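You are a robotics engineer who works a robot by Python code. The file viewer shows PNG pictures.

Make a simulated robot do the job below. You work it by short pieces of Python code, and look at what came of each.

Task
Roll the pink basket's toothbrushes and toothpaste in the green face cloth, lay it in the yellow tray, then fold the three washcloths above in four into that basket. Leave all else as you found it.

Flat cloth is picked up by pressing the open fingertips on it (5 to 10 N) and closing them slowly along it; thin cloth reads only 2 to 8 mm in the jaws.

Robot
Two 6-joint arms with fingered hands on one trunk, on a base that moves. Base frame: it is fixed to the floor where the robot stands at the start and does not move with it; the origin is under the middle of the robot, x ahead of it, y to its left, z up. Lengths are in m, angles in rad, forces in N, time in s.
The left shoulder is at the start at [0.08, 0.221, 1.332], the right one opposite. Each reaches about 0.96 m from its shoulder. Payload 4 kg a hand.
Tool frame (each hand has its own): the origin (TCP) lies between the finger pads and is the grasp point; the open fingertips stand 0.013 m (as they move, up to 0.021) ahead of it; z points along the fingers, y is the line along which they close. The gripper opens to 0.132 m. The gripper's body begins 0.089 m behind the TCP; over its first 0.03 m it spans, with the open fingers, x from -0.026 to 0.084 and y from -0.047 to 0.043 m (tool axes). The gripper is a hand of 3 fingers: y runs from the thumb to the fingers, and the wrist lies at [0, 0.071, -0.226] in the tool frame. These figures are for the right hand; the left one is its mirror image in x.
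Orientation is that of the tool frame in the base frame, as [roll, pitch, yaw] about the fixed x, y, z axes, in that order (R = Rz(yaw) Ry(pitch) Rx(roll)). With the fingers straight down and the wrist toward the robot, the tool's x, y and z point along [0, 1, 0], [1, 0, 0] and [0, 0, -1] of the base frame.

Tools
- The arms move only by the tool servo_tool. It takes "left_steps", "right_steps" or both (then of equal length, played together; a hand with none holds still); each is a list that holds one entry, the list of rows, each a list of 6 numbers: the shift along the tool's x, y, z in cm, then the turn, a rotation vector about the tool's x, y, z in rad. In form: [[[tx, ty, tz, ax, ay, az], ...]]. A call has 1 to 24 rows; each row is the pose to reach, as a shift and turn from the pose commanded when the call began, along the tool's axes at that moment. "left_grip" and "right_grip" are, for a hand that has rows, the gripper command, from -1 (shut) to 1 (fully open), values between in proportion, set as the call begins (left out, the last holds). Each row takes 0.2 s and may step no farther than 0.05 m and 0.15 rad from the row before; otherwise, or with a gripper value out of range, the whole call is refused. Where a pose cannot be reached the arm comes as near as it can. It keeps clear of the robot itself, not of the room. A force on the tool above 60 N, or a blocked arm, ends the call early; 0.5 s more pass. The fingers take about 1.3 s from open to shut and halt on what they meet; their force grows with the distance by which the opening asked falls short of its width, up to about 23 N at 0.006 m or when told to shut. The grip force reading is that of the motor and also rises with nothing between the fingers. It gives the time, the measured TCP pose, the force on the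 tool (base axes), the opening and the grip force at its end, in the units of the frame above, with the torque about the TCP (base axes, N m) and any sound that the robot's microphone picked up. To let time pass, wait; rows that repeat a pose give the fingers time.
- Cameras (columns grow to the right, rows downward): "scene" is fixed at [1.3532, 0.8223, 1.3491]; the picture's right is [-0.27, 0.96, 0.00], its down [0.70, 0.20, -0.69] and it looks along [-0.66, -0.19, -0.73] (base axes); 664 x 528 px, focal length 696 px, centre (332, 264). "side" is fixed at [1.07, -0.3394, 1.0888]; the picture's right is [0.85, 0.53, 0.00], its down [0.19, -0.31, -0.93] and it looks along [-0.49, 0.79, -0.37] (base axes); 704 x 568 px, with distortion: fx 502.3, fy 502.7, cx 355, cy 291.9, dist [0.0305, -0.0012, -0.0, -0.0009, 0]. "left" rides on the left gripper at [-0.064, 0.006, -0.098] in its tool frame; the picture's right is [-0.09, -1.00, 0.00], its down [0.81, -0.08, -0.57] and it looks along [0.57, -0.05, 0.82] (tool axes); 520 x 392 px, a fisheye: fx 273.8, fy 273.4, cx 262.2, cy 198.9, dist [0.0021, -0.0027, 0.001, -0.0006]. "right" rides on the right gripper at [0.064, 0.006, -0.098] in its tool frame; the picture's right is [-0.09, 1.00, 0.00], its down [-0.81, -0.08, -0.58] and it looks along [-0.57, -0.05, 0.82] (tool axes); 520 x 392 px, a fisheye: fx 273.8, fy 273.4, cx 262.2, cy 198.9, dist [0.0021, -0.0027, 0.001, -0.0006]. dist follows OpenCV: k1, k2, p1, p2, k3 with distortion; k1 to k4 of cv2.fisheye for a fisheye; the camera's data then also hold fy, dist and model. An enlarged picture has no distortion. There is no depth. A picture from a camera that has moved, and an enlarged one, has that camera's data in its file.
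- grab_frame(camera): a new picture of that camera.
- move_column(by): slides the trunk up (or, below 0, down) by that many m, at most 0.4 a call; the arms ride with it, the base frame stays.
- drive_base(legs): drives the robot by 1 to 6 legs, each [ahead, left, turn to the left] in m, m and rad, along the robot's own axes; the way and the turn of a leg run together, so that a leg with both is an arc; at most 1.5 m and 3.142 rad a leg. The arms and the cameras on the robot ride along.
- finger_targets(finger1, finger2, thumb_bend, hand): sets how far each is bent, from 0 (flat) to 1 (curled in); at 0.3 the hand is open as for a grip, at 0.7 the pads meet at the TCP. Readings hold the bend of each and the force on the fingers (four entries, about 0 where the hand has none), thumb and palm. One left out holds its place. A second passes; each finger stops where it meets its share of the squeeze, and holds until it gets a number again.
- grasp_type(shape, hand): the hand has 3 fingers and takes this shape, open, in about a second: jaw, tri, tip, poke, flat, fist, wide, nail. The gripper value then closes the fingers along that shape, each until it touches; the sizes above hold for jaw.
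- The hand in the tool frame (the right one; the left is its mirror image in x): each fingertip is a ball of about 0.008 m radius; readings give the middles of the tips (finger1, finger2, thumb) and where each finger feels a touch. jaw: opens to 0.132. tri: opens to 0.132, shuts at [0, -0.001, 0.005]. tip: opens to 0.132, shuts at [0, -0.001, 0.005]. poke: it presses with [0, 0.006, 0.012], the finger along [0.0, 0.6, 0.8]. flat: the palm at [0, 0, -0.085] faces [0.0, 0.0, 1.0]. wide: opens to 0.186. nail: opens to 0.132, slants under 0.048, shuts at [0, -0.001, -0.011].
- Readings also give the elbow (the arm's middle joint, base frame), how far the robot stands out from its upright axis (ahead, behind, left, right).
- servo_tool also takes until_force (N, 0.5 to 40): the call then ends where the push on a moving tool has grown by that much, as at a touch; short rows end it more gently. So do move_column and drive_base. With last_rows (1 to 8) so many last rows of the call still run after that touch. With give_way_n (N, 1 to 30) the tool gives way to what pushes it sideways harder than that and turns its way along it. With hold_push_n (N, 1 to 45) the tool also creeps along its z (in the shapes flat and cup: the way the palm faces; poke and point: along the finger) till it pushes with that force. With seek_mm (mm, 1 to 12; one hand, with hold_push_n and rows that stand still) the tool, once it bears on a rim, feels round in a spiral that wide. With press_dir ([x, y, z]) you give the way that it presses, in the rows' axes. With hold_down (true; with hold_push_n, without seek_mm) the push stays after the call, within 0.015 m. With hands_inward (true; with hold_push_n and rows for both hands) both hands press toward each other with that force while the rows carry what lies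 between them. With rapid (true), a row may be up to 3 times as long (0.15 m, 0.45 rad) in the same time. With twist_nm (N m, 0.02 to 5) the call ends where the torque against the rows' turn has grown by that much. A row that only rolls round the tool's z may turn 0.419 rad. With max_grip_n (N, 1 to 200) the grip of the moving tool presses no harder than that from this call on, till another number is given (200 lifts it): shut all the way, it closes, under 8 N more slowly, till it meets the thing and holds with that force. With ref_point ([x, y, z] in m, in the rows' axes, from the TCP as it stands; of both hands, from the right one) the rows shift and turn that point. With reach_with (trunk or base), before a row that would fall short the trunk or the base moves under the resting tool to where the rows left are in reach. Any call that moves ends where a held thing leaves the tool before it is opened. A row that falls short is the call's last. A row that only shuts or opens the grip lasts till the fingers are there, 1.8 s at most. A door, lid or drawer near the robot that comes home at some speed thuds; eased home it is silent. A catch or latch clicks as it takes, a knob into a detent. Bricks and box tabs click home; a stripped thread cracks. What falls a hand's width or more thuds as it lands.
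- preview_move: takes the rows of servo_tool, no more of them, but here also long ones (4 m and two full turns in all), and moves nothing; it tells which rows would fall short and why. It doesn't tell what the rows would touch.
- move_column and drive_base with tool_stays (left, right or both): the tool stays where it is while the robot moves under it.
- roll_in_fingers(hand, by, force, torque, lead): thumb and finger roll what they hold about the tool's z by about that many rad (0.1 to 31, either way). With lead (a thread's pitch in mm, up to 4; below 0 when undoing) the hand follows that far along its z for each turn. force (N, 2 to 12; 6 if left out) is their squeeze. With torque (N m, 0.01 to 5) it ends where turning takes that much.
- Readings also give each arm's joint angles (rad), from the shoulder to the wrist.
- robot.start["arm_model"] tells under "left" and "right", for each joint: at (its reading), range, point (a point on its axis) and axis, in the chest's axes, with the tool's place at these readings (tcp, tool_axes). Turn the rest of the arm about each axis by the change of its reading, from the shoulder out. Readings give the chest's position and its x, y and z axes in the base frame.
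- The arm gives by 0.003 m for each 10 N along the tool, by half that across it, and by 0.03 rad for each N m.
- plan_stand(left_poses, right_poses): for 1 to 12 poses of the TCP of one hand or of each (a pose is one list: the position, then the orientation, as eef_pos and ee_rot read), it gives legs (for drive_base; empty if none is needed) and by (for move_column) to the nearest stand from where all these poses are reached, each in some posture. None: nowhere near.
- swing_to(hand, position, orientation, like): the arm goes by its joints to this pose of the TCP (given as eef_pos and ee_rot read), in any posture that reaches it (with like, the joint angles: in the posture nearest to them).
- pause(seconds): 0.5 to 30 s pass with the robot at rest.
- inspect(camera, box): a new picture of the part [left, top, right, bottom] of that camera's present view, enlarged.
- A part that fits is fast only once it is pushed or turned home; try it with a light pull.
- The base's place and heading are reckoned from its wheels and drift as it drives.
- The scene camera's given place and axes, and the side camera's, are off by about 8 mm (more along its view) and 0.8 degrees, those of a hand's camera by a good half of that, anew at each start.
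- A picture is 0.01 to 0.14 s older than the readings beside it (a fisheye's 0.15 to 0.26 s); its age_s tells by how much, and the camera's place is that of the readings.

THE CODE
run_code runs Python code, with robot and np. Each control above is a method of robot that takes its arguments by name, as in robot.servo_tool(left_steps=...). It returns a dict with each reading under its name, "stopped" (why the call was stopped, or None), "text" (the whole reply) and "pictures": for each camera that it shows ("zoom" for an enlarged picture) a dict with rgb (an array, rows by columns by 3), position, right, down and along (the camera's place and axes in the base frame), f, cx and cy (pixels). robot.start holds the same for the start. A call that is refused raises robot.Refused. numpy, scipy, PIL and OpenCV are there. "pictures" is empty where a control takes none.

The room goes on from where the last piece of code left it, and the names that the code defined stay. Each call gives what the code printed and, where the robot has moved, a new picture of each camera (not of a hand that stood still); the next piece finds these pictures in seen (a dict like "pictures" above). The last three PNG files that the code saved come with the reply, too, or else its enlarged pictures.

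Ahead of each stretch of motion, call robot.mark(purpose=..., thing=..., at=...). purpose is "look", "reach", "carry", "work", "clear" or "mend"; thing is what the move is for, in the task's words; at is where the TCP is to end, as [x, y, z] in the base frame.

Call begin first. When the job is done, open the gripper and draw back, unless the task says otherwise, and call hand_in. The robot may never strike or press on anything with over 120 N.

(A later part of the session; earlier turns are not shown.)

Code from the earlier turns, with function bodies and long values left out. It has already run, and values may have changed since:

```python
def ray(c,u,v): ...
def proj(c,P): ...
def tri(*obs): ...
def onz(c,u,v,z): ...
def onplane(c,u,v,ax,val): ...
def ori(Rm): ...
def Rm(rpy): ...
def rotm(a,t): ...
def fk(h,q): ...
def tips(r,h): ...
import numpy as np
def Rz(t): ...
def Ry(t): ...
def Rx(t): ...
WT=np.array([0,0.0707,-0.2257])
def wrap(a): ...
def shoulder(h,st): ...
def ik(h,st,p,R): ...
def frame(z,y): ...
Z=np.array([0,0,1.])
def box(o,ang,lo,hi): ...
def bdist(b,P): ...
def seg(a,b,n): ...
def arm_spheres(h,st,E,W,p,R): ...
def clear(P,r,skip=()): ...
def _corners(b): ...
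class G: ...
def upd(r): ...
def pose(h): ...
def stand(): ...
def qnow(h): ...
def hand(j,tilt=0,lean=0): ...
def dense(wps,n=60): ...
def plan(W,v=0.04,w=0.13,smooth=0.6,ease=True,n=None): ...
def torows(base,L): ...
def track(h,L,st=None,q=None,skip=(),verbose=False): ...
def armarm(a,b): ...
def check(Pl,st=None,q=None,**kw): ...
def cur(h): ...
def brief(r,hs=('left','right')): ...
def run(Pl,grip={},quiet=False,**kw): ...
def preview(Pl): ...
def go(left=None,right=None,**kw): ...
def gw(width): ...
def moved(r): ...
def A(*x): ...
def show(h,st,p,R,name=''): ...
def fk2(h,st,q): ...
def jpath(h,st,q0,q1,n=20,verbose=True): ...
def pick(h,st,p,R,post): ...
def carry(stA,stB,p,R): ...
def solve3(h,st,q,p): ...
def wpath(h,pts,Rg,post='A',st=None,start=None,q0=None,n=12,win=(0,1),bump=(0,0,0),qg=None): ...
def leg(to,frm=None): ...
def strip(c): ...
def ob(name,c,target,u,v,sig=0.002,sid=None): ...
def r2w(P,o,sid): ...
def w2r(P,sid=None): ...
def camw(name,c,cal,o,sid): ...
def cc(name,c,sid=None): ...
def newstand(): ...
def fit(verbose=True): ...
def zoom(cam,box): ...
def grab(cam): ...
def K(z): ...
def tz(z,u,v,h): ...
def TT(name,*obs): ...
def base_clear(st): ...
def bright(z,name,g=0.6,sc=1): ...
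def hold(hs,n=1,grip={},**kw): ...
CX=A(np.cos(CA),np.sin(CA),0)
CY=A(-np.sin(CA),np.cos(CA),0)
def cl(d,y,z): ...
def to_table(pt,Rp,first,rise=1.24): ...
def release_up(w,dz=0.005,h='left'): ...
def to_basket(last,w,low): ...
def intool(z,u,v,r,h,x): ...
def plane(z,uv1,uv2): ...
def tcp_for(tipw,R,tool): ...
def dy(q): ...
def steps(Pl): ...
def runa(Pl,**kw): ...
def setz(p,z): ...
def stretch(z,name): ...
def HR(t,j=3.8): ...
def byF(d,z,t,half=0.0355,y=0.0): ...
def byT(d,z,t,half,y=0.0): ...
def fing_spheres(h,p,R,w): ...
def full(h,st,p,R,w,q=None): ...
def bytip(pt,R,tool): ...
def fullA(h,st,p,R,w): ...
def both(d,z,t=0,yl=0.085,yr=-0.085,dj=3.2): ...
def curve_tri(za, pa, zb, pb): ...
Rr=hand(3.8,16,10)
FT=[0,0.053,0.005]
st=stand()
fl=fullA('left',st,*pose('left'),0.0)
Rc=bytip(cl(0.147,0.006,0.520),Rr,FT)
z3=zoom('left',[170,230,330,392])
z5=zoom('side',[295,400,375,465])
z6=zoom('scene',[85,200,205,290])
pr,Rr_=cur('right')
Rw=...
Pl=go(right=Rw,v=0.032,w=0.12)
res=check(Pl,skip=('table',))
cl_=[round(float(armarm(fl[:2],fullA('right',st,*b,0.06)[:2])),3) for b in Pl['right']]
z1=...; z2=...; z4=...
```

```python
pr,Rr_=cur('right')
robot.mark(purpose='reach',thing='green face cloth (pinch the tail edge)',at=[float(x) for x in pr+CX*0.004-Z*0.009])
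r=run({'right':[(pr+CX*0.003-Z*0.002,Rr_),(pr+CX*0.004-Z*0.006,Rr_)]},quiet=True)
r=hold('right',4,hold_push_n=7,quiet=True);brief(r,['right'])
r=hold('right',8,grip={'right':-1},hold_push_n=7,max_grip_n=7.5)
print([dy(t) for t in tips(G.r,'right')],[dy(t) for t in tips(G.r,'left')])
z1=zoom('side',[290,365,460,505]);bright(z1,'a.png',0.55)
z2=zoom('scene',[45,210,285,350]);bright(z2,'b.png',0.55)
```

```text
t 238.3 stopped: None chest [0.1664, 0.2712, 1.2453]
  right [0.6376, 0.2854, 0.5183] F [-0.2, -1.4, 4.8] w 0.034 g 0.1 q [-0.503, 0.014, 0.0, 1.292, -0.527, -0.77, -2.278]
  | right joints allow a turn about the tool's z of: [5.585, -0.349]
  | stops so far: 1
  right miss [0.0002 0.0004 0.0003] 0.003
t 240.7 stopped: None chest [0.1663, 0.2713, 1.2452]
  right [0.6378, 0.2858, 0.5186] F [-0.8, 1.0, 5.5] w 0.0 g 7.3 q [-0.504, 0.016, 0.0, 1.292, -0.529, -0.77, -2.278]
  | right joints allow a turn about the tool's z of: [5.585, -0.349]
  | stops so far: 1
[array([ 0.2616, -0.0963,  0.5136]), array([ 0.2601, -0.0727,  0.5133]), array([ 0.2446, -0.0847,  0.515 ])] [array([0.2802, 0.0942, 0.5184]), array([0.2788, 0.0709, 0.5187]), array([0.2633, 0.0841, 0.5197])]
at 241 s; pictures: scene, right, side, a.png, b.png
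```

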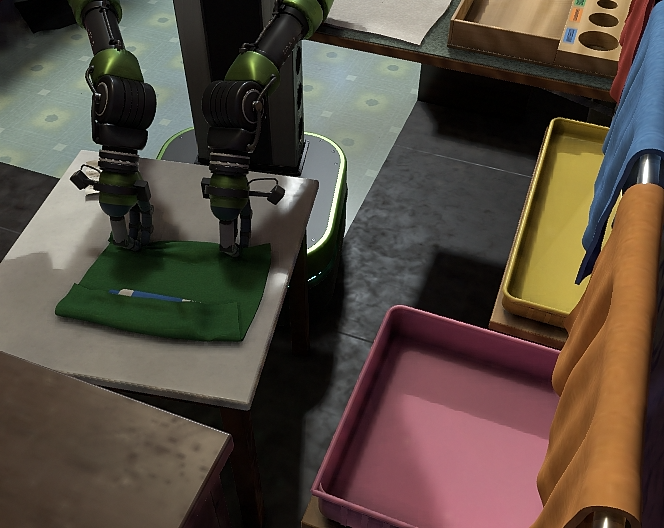

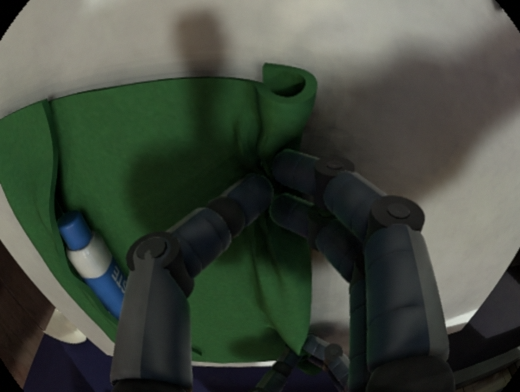

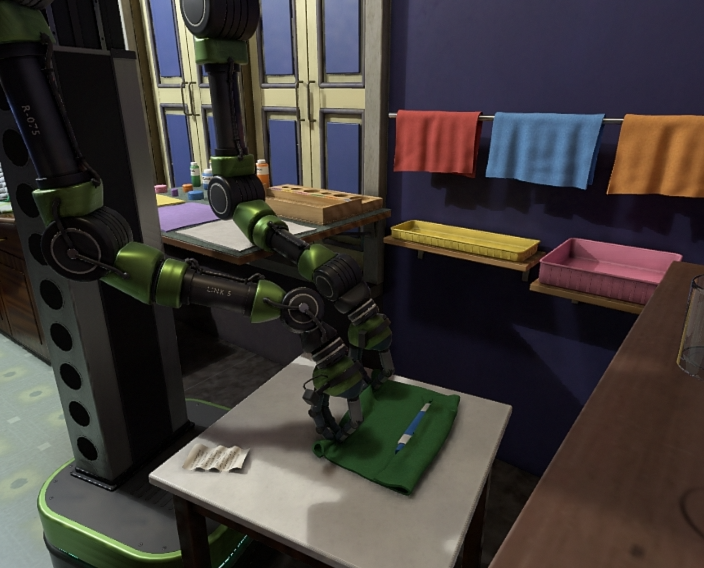

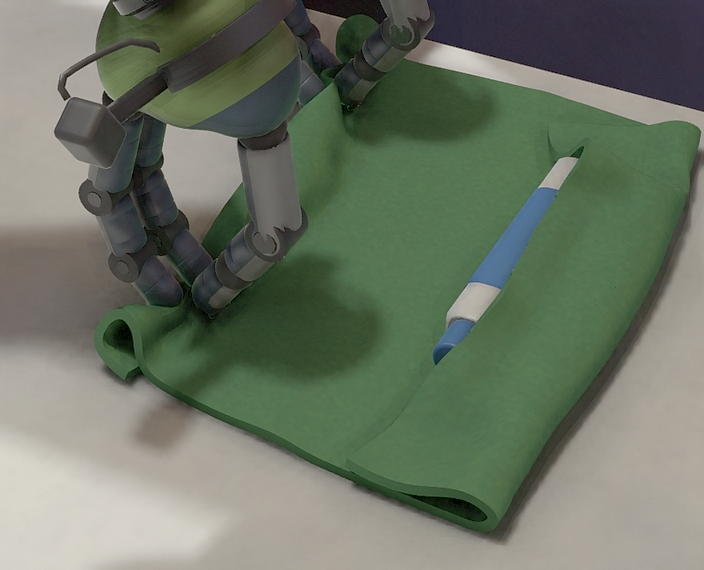

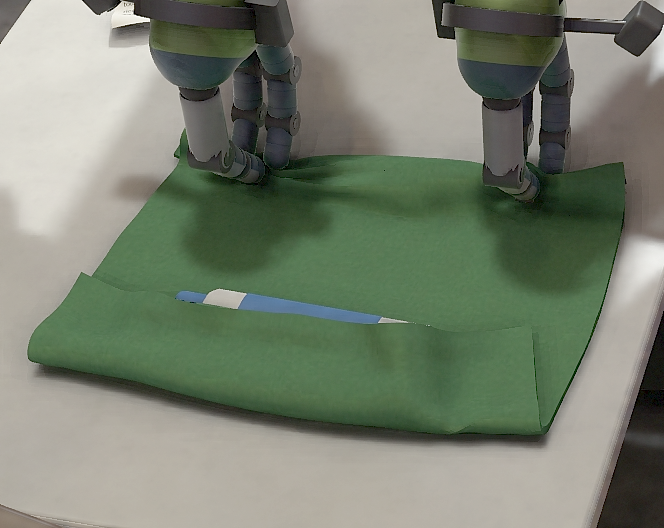

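```python
G.cmd={}
def two(dl,zl,dr,zr,t=0): return (cl(dl+0.006,0.084,zl+0.004),HR(t,7)),(cl(dr+0.006,-0.085,zr+0.004),HR(t))
W=[two(0.258,0.537,0.241,0.533),two(0.240,0.566,0.227,0.559),two(0.20,0.606,0.192,0.594),two(0.145,0.622,0.145,0.607,2),two(0.105,0.615,0.108,0.60,4)]
Pl=go(left=[w[0] for w in W],right=[w[1] for w in W],v=0.018)
res=check(Pl,skip=('table',))
robot.mark(purpose='work',thing='green face cloth (wrap the tail round the bundle)',at=[float(x) for x in W[-1][1][0]])
r=run(Pl,grip={'left':-1,'right':-1},max_grip_n=200)
z1=zoom('side',[330,355,500,505]);bright(z1,'a.png',0.55)
z2=zoom('scene',[35,225,275,365]);bright(z2,'b.png',0.55)
```

```text
left 14 rows {'ok': np.True_, 'clear': (0.017, 'desk', 0), 'margin': 0.172, 'jump': 0.06, 'q': array([-0.2433,  0.2467,  0.    ,  1.2821, -0.2219, -0.7849, -2.82  ])}
right 14 rows {'ok': np.True_, 'clear': (0.206, 'legNR', 0), 'margin': 0.467, 'jump': 0.05, 'q': array([-0.359 ,  0.2575,  0.    ,  1.2228, -0.4169, -0.8041, -2.5231])}
 arm-arm 0.045
  left miss [ 0.0011  0.0006 -0.0006] 0.012
  right miss [-0.0001 -0.0001 -0.0007] 0.009
t 244.2 stopped: None chest [0.168, 0.2714, 1.2464]
  left [0.7674, 0.4638, 0.6184] F [0.0, -0.7, -0.6] w 0.0 g 22.9 q [-0.243, 0.248, 0.0, 1.29, -0.225, -0.801, -2.82]
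  right [0.7744, 0.2942, 0.6033] F [0.7, 1.8, -0.1] w 0.0 g 22.8 q [-0.361, 0.255, 0.0, 1.23, -0.415, -0.808, -2.519]
  | left joints allow a turn about the tool's z of: [0.0, -2.443]
  | right joints allow a turn about the tool's z of: [2.094, -0.175]
  | stops so far: 1
at 244 s; pictures: scene, right, left, side, a.png, b.png
```

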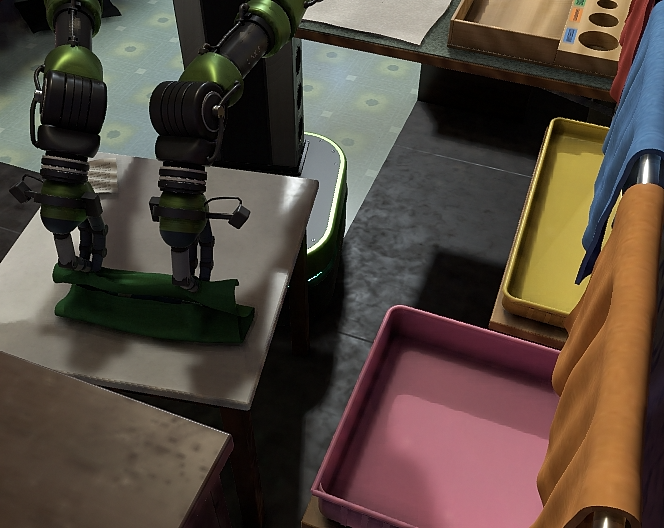

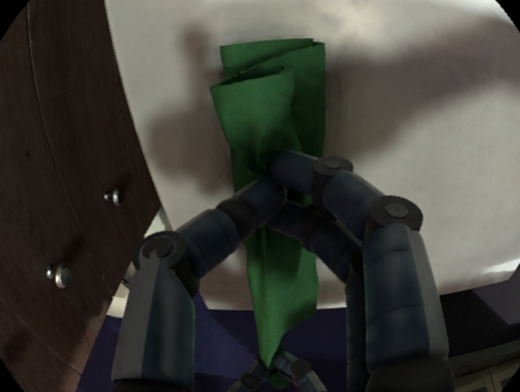

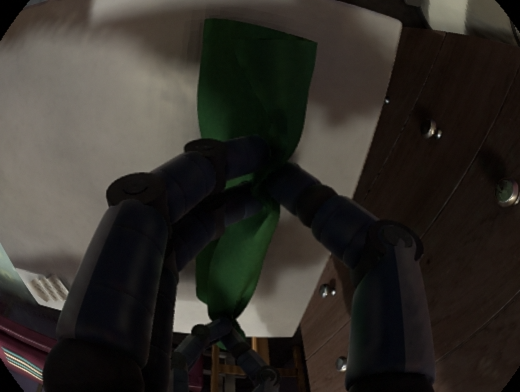

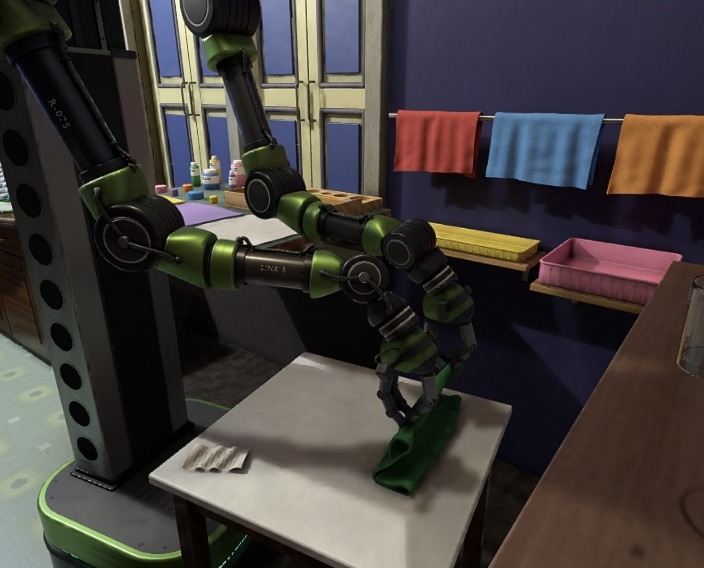

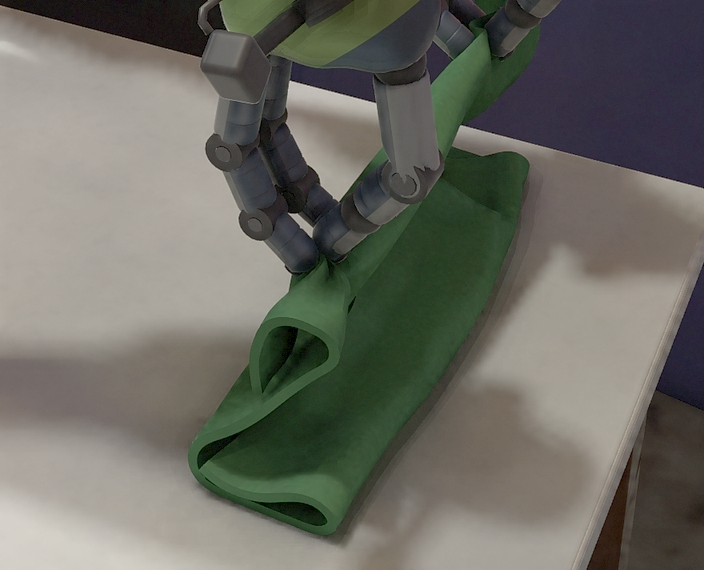

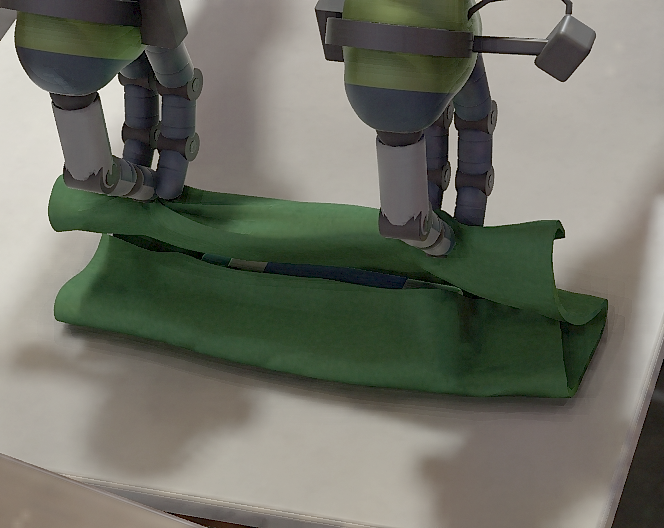

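```python
st=stand()
for cz in(1.246,1.22,1.20,1.18,1.16):
    s2=(st[0],st[1],st[2],cz);o=[]
    for (d,z,t) in((0.11,0.618,4),(0.075,0.595,4),(0.055,0.565,4),(0.048,0.535,4),(0.0,0.54,12),(-0.02,0.54,15)):
        f=fullA('left',s2,cl(d,0.084,z),HR(t,7),0.0);rr=np.linalg.norm(cl(d,0.084,z)+HR(t,7)@WT-shoulder('left',s2))
        o.append((round(float(rr),3),round(float(f[4][0]),3),round(float(f[3]),2)) if f else (round(float(rr),3),))
    print(cz,o)
for u,v in[(60,320),(140,342),(240,365),(330,384),(430,394),(500,396),(570,396)]: print('apex',dy(tz(z2,u,v,0.509)))
print(dy(tz(z1,190,465,0.512)),dy(tz(z2,607,300,0.52)))
```

```text
1.246 [(0.621, 0.059, 0.18), (0.662, 0.096, 0.21), (0.697, 0.134, 0.29), (0.722,), (0.742,), (0.753,)]
1.22 [(0.604, 0.033, 0.16), (0.645, 0.067, 0.18), (0.68, 0.102, 0.22), (0.705, 0.104, 0.31), (0.724,), (0.736,)]
1.2 [(0.592, 0.014, 0.15), (0.633, 0.048, 0.16), (0.667, 0.078, 0.19), (0.692, 0.104, 0.25), (0.711, 0.106, 0.5), (0.723,)]
1.18 [(0.58, -0.003, 0.13), (0.621, 0.031, 0.14), (0.655, 0.059, 0.17), (0.679, 0.079, 0.21), (0.699, 0.106, 0.38), (0.71, 0.105, 0.52)]
1.16 [(0.568, -0.017, 0.12), (0.61, 0.018, 0.13), (0.643, 0.043, 0.15), (0.666, 0.059, 0.18), (0.687, 0.09, 0.3), (0.698, 0.105, 0.4)]
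apex [ 0.0819 -0.1466  0.509 ]
apex [ 0.0771 -0.096   0.509 ]
apex [ 0.0742 -0.0353  0.509 ]
apex [0.0727 0.0178 0.509 ]
apex [0.078  0.0732 0.509 ]
apex [0.085  0.1107 0.509 ]
apex [0.0932 0.1476 0.509 ]
[ 0.1503 -0.1458  0.512 ] [0.1535 0.1512 0.52  ]
at 244 s; pictures: none, as the robot has not moved
```

```python
W=[two(0.072,0.594,0.082,0.583,4)]
Pl=go(left=[w[0] for w in W],right=[w[1] for w in W],v=0.016)
robot.mark(purpose='work',thing='green face cloth (wrap the tail round the bundle)',at=[float(x) for x in two(0.046,0.53,0.058,0.53)[1][0]])
r=run(Pl,quiet=True)
r=moved(robot.move_column(by=-0.06,tool_stays='both'))
W=[two(0.054,0.570,0.067,0.563,4),two(0.044,0.546,0.058,0.543,3),two(0.042,0.532,0.054,0.531,2)]
Pl=go(left=[w[0] for w in W],right=[w[1] for w in W],v=0.014)
res=check(Pl,skip=('table',))
if res['left']['ok'] and res['right']['ok']:
    r=run(Pl)
z1=zoom('side',[360,365,520,510]);bright(z1,'a.png',0.55)
z2=zoom('scene',[25,250,265,390]);bright(z2,'b.png',0.55)
```

```text
t 247.4 stopped: None chest [0.1686, 0.272, 1.1856]
  left [0.7995, 0.4669, 0.5974] F [0.2, -1.5, 0.5] w 0.0 g 22.8 q [-0.23, 0.332, 0.0, 1.283, -0.201, -0.874, -2.859]
  right [0.8003, 0.2953, 0.5863] F [-0.1, 1.2, 0.9] w 0.0 g 23.7 q [-0.339, 0.307, 0.0, 1.285, -0.365, -0.897, -2.599]
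  | stops so far: 1
[0.1682, 0.2698, 0.14]
left 7 rows {'ok': np.True_, 'clear': (0.038, 'desk', 0), 'margin': 0.146, 'jump': 0.08, 'q': array([-0.222 ,  0.4963,  0.    ,  0.8424, -0.2334, -0.6279, -2.799 ])}
right 7 rows {'ok': np.True_, 'clear': (0.174, 'counter', 6), 'margin': 0.405, 'jump': 0.07, 'q': array([-0.3105,  0.4478,  0.    ,  0.9183, -0.3961, -0.7089, -2.5427])}
 arm-arm 0.045
  left miss [ 0.0008 -0.0014  0.0014] 0.004
  right miss [-0.0008 -0.0005 -0.0001] 0.007
t 250.0 stopped: None chest [0.1689, 0.272, 1.1856]
  left [0.83, 0.4659, 0.5374] F [0.0, -0.3, 0.2] w 0.0 g 22.7 q [-0.22, 0.49, 0.0, 0.866, -0.229, -0.637, -2.803]
  right [0.8276, 0.2974, 0.5349] F [-0.3, -0.3, 1.0] w 0.0 g 22.8 q [-0.314, 0.445, 0.0, 0.932, -0.398, -0.714, -2.546]
  | left joints allow a turn about the tool's z of: [0.0, -0.873]
  | right joints allow a turn about the tool's z of: [1.047, -0.175]
  | stops so far: 1
at 250 s; pictures: scene, right, left, side, a.png, b.png
```

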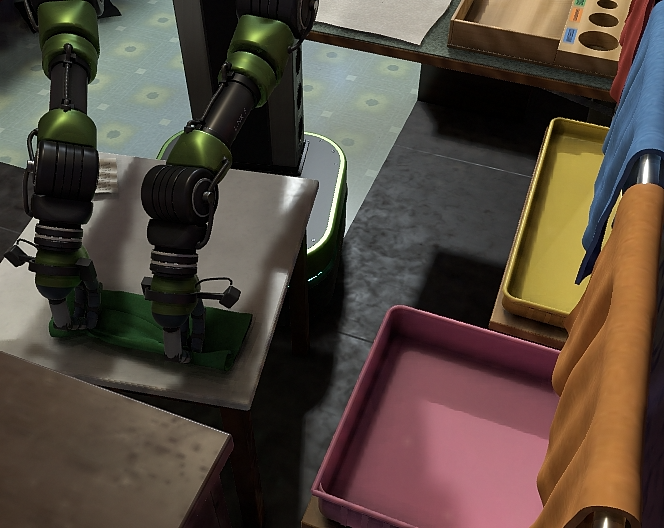

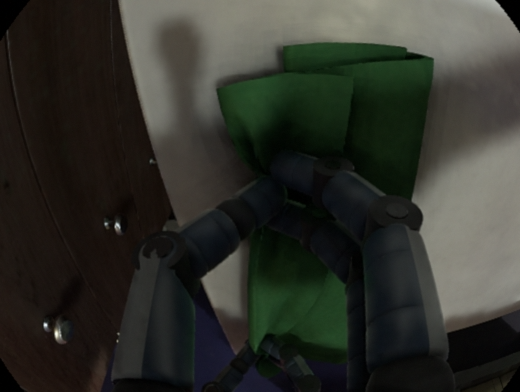

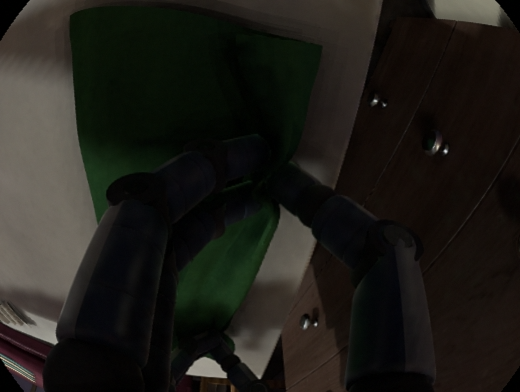

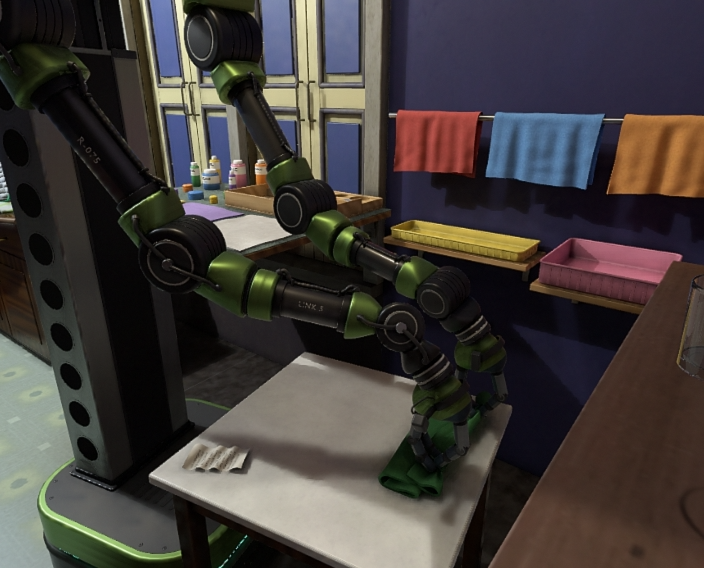

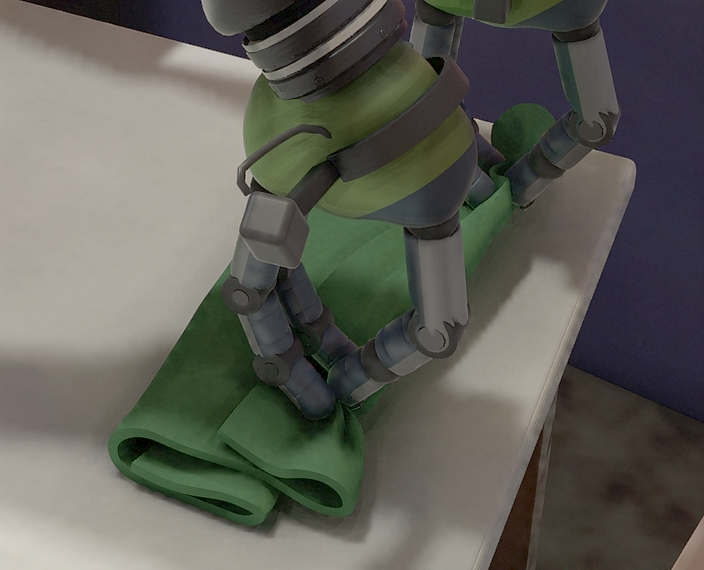

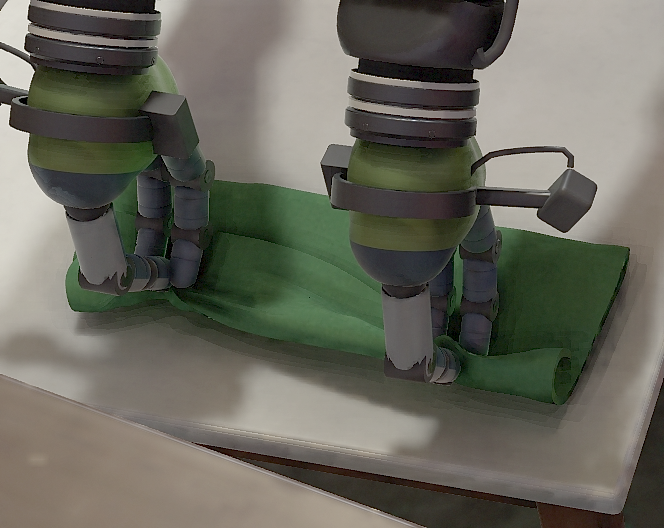

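```python
G.cmd={}
pl,Rl=cur('left');pr,Rr_=cur('right')
robot.mark(purpose='clear',thing='green face cloth',at=[float(x) for x in pr+Z*0.03])
us=[0.0,0.2,0.5,0.8,1.0]
r=run({'left':[(pl+Z*0.03*u-CX*0.004*u,Rl) for u in us],'right':[(pr+Z*0.03*u-CX*0.004*u,Rr_) for u in us]},grip={'left':gw(0.07),'right':gw(0.07)})
print([dy(t) for t in tips(G.r,'right')],[dy(t) for t in tips(G.r,'left')])
z1=zoom('side',[360,365,520,510]);bright(z1,'a.png',0.55)
z2=zoom('scene',[25,250,265,390]);bright(z2,'b.png',0.55)
```

```text
left miss [ 0.0008  0.0003 -0.0002] 0.002
  right miss [ 0.0007  0.0017 -0.0001] 0.001
t 252.0 stopped: None chest [0.1688, 0.272, 1.1856]
  left [0.8268, 0.4659, 0.5672] F [-0.5, -0.4, -0.3] w 0.0699 g 0.0 q [-0.222, 0.443, 0.0, 1.03, -0.201, -0.752, -2.84]
  right [0.8243, 0.2988, 0.5648] F [-0.4, -1.0, -0.1] w 0.0703 g 0.1 q [-0.318, 0.407, 0.0, 1.08, -0.358, -0.817, -2.601]
  | left joints allow a turn about the tool's z of: [0.0, -1.222]
  | right joints allow a turn about the tool's z of: [1.396, -0.175]
  | stops so far: 1
[array([ 0.1064, -0.0966,  0.5581]), array([ 0.1072, -0.0727,  0.559 ]), array([ 0.0194, -0.0836,  0.5627])] [array([0.0939, 0.0914, 0.5609]), array([0.0925, 0.069 , 0.5602]), array([0.0059, 0.085 , 0.5644])]
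at 252 s; pictures: scene, right, left, side, a.png, b.png
```

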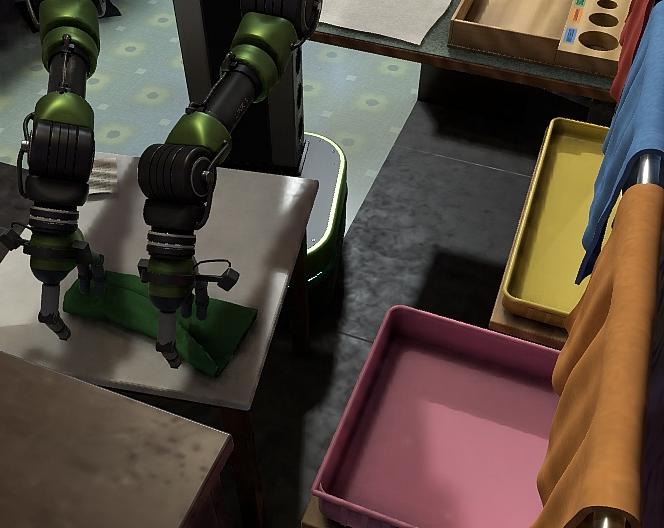

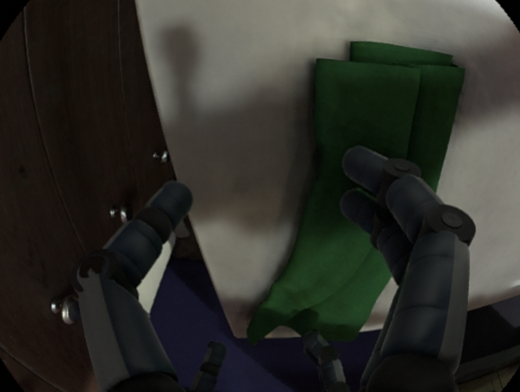

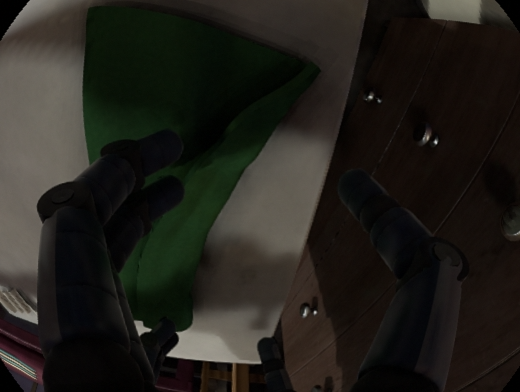

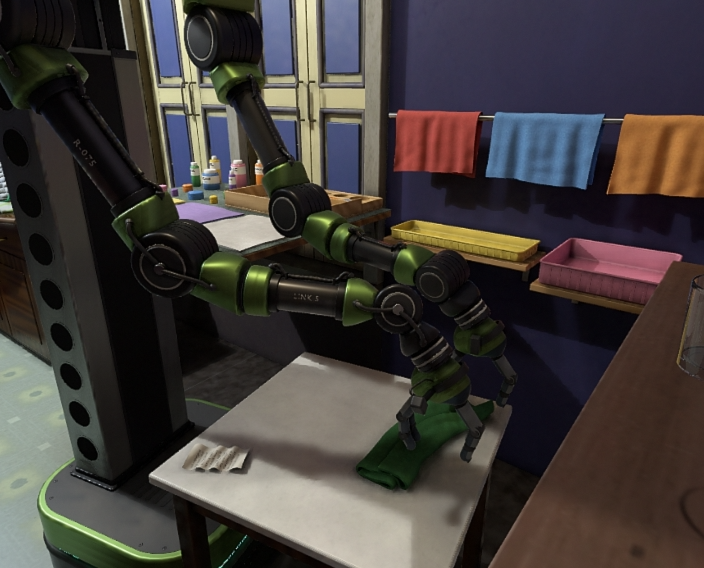

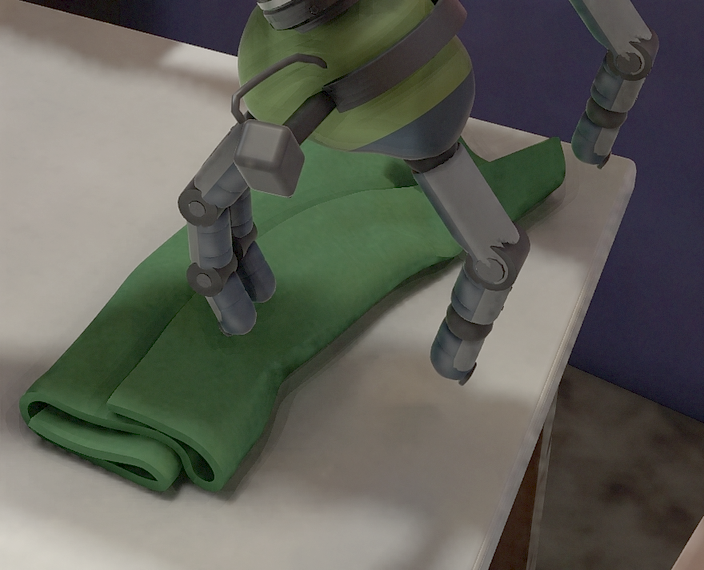

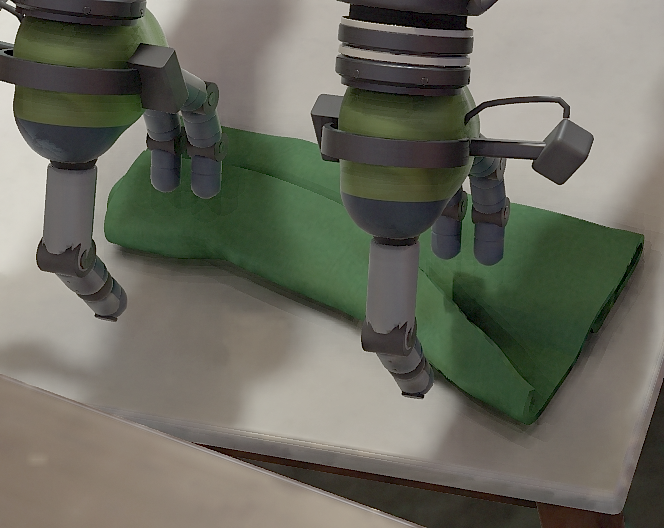

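```python
z4=zoom('right',[230,20,490,350]);bright(z4,'a.png',0.4)
z3=zoom('left',[60,0,340,340]);bright(z3,'b.png',0.3)
z5=zoom('side',[350,445,425,505]);bright(z5,'c.png',0.4)
print('front')
for u,v in[(230,128),(300,141),(520,204),(580,220),(643,235)]: print(dy(tz(z2,u,v,0.525)))
print('rear')
for u,v in[(106,243),(170,256),(220,262),(290,295),(355,320),(440,375),(490,402),(530,421)]: print(dy(tz(z2,u,v,0.509)))
print('hem edge')
_=curve_tri(z2,[(230,167),(280,179),(335,200),(430,275),(470,312),(510,360),(532,388)],z1,[(108,403),(150,345),(190,298),(250,232),(300,207),(350,192),(410,185),(480,165),(560,137)])
print('R end: front',dy(tz(z1,22,405,0.515)),'inner apex',dy(tz(z1,172,478,0.51)),'hem fold',dy(tz(z1,222,480,0.51)),'hem corner',dy(tz(z1,108,405,0.53)))
```

```text
front
[ 0.173  -0.0992  0.525 ]
[ 0.1723 -0.0554  0.525 ]
[0.1545 0.0843 0.525 ]
[0.1506 0.1208 0.525 ]
[0.1478 0.1581 0.525 ]
rear
[ 0.0893 -0.1394  0.509 ]
[ 0.0885 -0.1001  0.509 ]
[ 0.0905 -0.0711  0.509 ]
[ 0.0774 -0.0236  0.509 ]
[0.0691 0.0177 0.509 ]
[0.0448 0.0756 0.509 ]
[0.0343 0.1073 0.509 ]
[0.0275 0.1316 0.509 ]
hem edge
[ 0.1001 -0.0511  0.5832] 0.0
[ 0.1481 -0.0586  0.518 ] 0.0
[ 0.1672 -0.0404  0.4822] 0.0
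[0.0908 0.0563 0.532 ] 0.0
[0.0758 0.0836 0.5262] 0.0001
[0.0487 0.1159 0.5292] 0.0001
[0.0329 0.1337 0.5321] 0.0002
R end: front [ 0.1819 -0.1423  0.515 ] inner apex [ 0.1118 -0.1455  0.51  ] hem fold [ 0.0938 -0.1369  0.51  ] hem corner [ 0.143  -0.1409  0.53  ]
at 252 s; pictures: a.png, b.png, c.png
```

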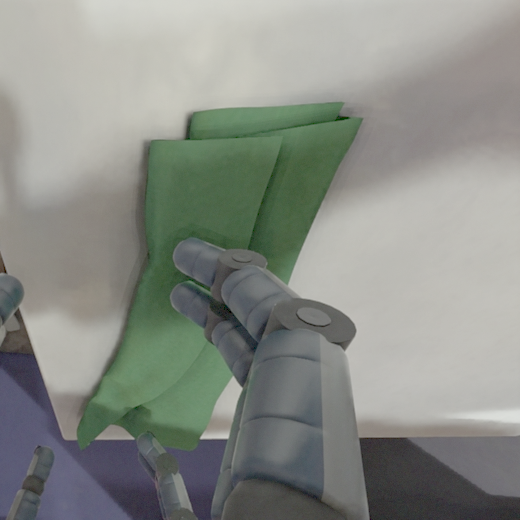

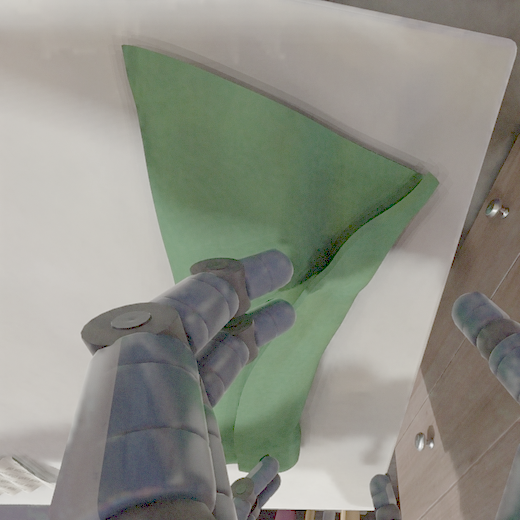

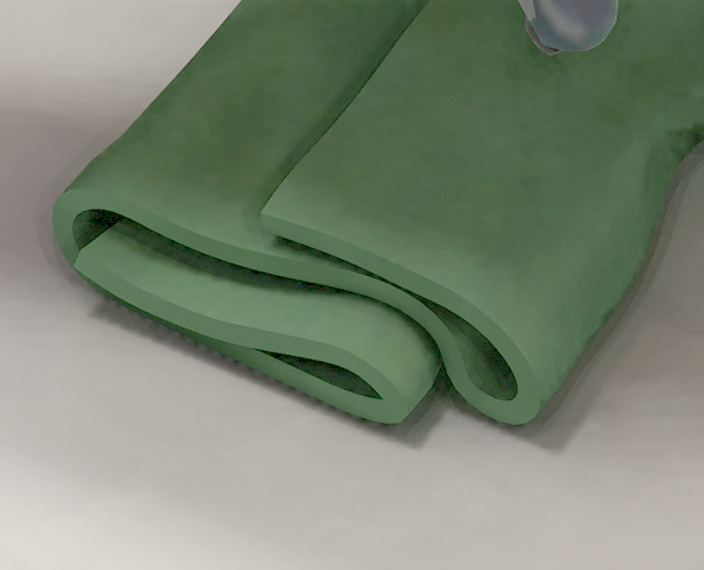

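```python
G.cmd={}
FT=[0,0.043,0.005]
def LF(d,y,z,t,l,j=8): return bytip(cl(d,y,z),hand(j,t,l),FT)
Lw=[LF(0.080,0.108,0.542,8,0),LF(0.072,0.112,0.5215,10,0),LF(0.045,0.098,0.5185,14,0),LF(0.036,0.06,0.5185,18,-2),LF(0.042,0.0,0.519,23,-6,10),LF(0.053,-0.06,0.519,27,-10,10),LF(0.058,-0.10,0.519,30,-13,10)]
st=stand()
for p,R in Lw:
    f=fullA('left',st,p,R,0.07);rr=np.linalg.norm(p+R@WT-shoulder('left',st));print(dy(p),round(rr,3),(f[2].round(2),round(f[3],2),f[4]) if f else None)
for p in (A(0.70,0.10,0.68),A(0.66,0.08,0.70)):
    show('right',st,p,hand(-10,5))
```

```text
[0.0382 0.1111 0.5529] 0.668 (array([-0.18,  0.42,  0.  ,  0.98, -0.24, -0.59, -2.82]), np.float64(0.18), (np.float64(0.06752160593862017), 'desk'))
[0.0306 0.115  0.5339] 0.682 (array([-0.17,  0.45,  0.  ,  0.87, -0.3 , -0.47, -2.77]), np.float64(0.24), (np.float64(0.07794619791930843), 'desk'))
[0.0046 0.101  0.5338] 0.698 (array([-0.2 ,  0.53,  0.  ,  0.72, -0.49, -0.35, -2.56]), np.float64(0.44), (np.float64(0.09933812866390516), 'table'))
[-0.0032  0.0635  0.5365] 0.701 (array([-0.26,  0.54,  0.  ,  0.68, -0.76, -0.29, -2.23]), np.float64(0.65), (np.float64(0.09949319757320121), 'table'))
[0.0048 0.0063 0.5403] 0.698 (array([-0.37,  0.5 ,  0.  ,  0.71, -1.18, -0.34, -1.71]), np.float64(0.68), (np.float64(0.09393731207188682), 'desk'))
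[ 0.0176 -0.052   0.5426] 0.699 (array([-0.47,  0.49,  0.  ,  0.7 , -1.46, -0.4 , -1.32]), np.float64(0.67), (np.float64(0.08640017442669001), 'desk'))
[ 0.0241 -0.0905  0.5442] 0.705 (array([-0.55,  0.51,  0.  ,  0.63, -1.67, -0.47, -1.04]), np.float64(0.59), (np.float64(0.08323104774358539), 'table'))
 d=0.442 
    [-0.0126 -0.0898  0.      2.0343 -0.247  -1.1957 -2.8143] 0.19 0.208 rack
 d=0.398 
    [ 0.0339 -0.1872  0.      2.1883 -0.2087 -1.2413 -2.8723] 0.13 0.212 rack
at 252 s; pictures: none, as the robot has not moved
```

```python
pr,Rr_=cur('right')
Rw=[(pr+Z*0.04-CY*0.03-CX*0.02,hand(0,2)),(A(0.72,0.13,0.66),hand(-15,5))]
Pl=go(left=Lw[:2],right=Rw,v=0.04,w=0.12)
Pl['left']=go(left=Lw[:2],n=len(Pl['right']),smooth=0.2)['left']
res=check(Pl,skip=('table',))
robot.mark(purpose='mend',thing='green face cloth (turned-back hem)',at=[float(x) for x in Lw[1][0]])
if res['left']['ok'] and res['right']['ok']:
    r=run(Pl)
    print([dy(t) for t in tips(G.r,'left')])
    z1=zoom('side',[350,375,520,505]);bright(z1,'a.png',0.55)
    z2=zoom('scene',[45,255,275,390]);bright(z2,'b.png',0.55)
    z3=zoom('left',[60,40,340,320]);bright(z3,'c.png',0.3)
```

```text
left 8 rows {'ok': np.True_, 'clear': (0.069, 'desk', 3), 'margin': 0.165, 'jump': 0.05, 'q': array([-0.1735,  0.4519,  0.    ,  0.8679, -0.2953, -0.4711, -2.7651])}
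right 8 rows {'ok': np.True_, 'clear': (0.184, 'counter', 0), 'margin': 0.382, 'jump': 0.16, 'q': array([-0.1055, -0.0267,  0.    ,  1.9082, -0.3798, -1.1884, -2.6196])}
 arm-arm 0.055
  left miss [-0.0016 -0.0002  0.0002] 0.004
  right miss [-0.0001 -0.0001  0.0015] 0.005
t 254.1 stopped: None chest [0.1682, 0.2716, 1.1856]
  left [0.8428, 0.4993, 0.5341] F [0.2, 0.7, -0.1] w 0.0699 g 0.2 q [-0.169, 0.449, 0.0, 0.881, -0.29, -0.482, -2.772]
  right [0.7199, 0.1299, 0.6615] F [0.1, 0.5, -0.2] w 0.0702 g 0.0 q [-0.11, -0.019, 0.0, 1.911, -0.38, -1.201, -2.621]
  | left joints allow a turn about the tool's z of: [0.0, -1.047]
  | right joints allow a turn about the tool's z of: [1.396, -0.175]
  | stops so far: 1
[array([0.0747, 0.1229, 0.5222]), array([0.0728, 0.1006, 0.5214]), array([-0.0122,  0.1181,  0.5373])]
at 254 s; pictures: scene, right, left, side, a.png, b.png, c.png
```

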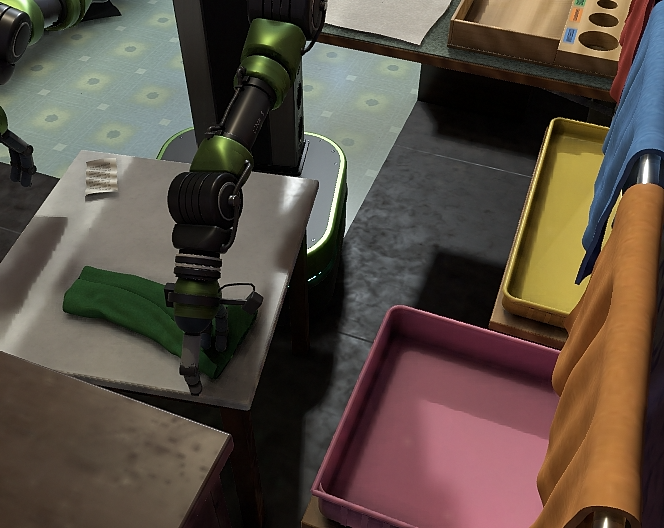

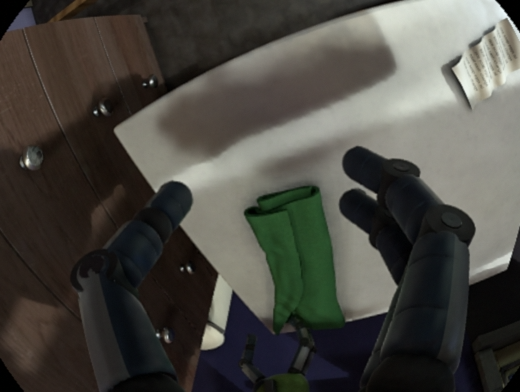

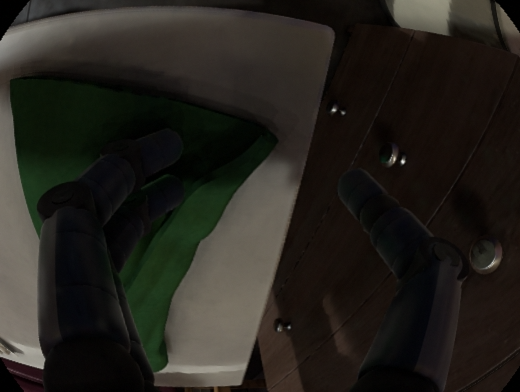

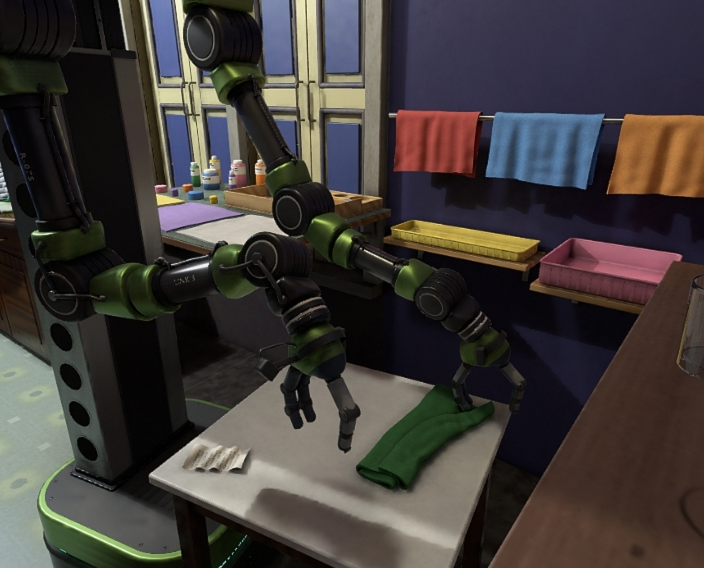

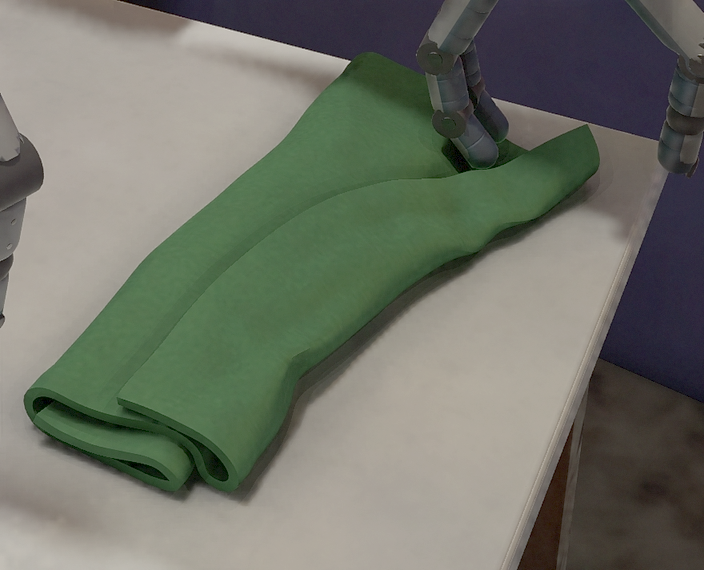

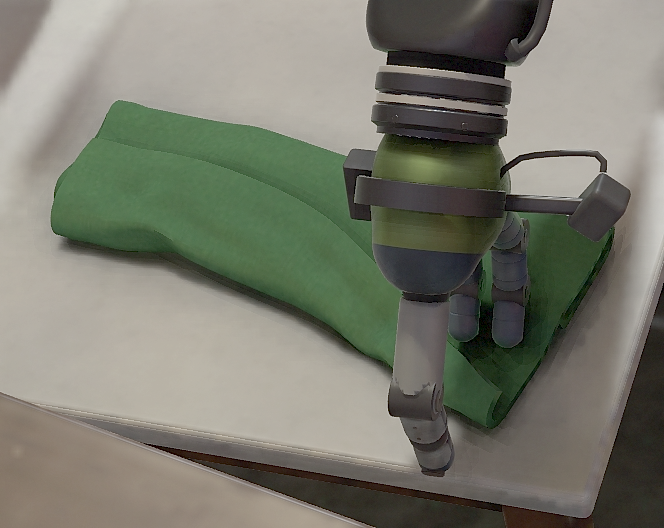

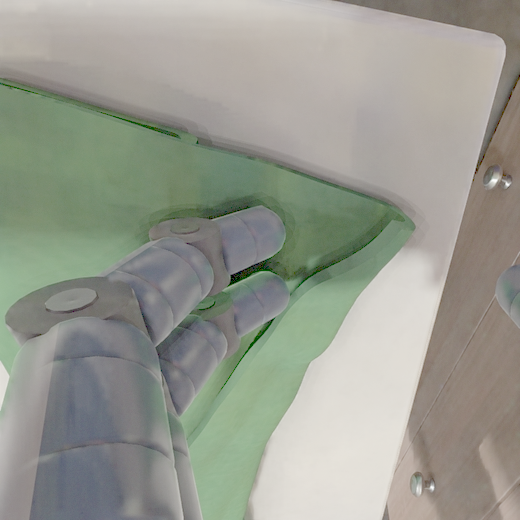

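```python
Lw[2]=LF(0.044,0.102,0.518,14,0)
Pl=go(left=Lw[2:5],v=0.012,w=0.08,smooth=0.4)
res=check(Pl,skip=('table',))
robot.mark(purpose='mend',thing='green face cloth (turned-back hem)',at=[float(x) for x in Lw[-1][0]])
r=run(Pl)
print([dy(t) for t in tips(G.r,'left')])
z1=zoom('side',[350,375,520,505]);bright(z1,'a.png',0.55)
z2=zoom('scene',[45,255,275,390]);bright(z2,'b.png',0.55)
z3=zoom('left',[60,40,340,320]);bright(z3,'c.png',0.3)
```

```text
left 13 rows {'ok': np.True_, 'clear': (0.083, 'desk', 0), 'margin': 0.263, 'jump': 0.1, 'q': array([-0.3663,  0.5002,  0.    ,  0.7103, -1.1792, -0.3354, -1.7038])}
 arm-arm 0.154
  left miss [-0.0015  0.     -0.001 ] 0.005
t 257.2 stopped: None chest [0.1675, 0.2719, 1.1841]
  left [0.8759, 0.3927, 0.5393] F [0.2, 1.0, 0.2] w 0.0699 g 0.0 q [-0.365, 0.494, 0.0, 0.726, -1.166, -0.34, -1.719]
  | left joints allow a turn about the tool's z of: [0.175, -0.873]
  | stops so far: 1
[array([0.0448, 0.011 , 0.517 ]), array([ 0.042 , -0.0111,  0.5187]), array([-0.036 ,  0.0123,  0.5527])]
at 257 s; pictures: scene, left, side, a.png, b.png, c.png
```

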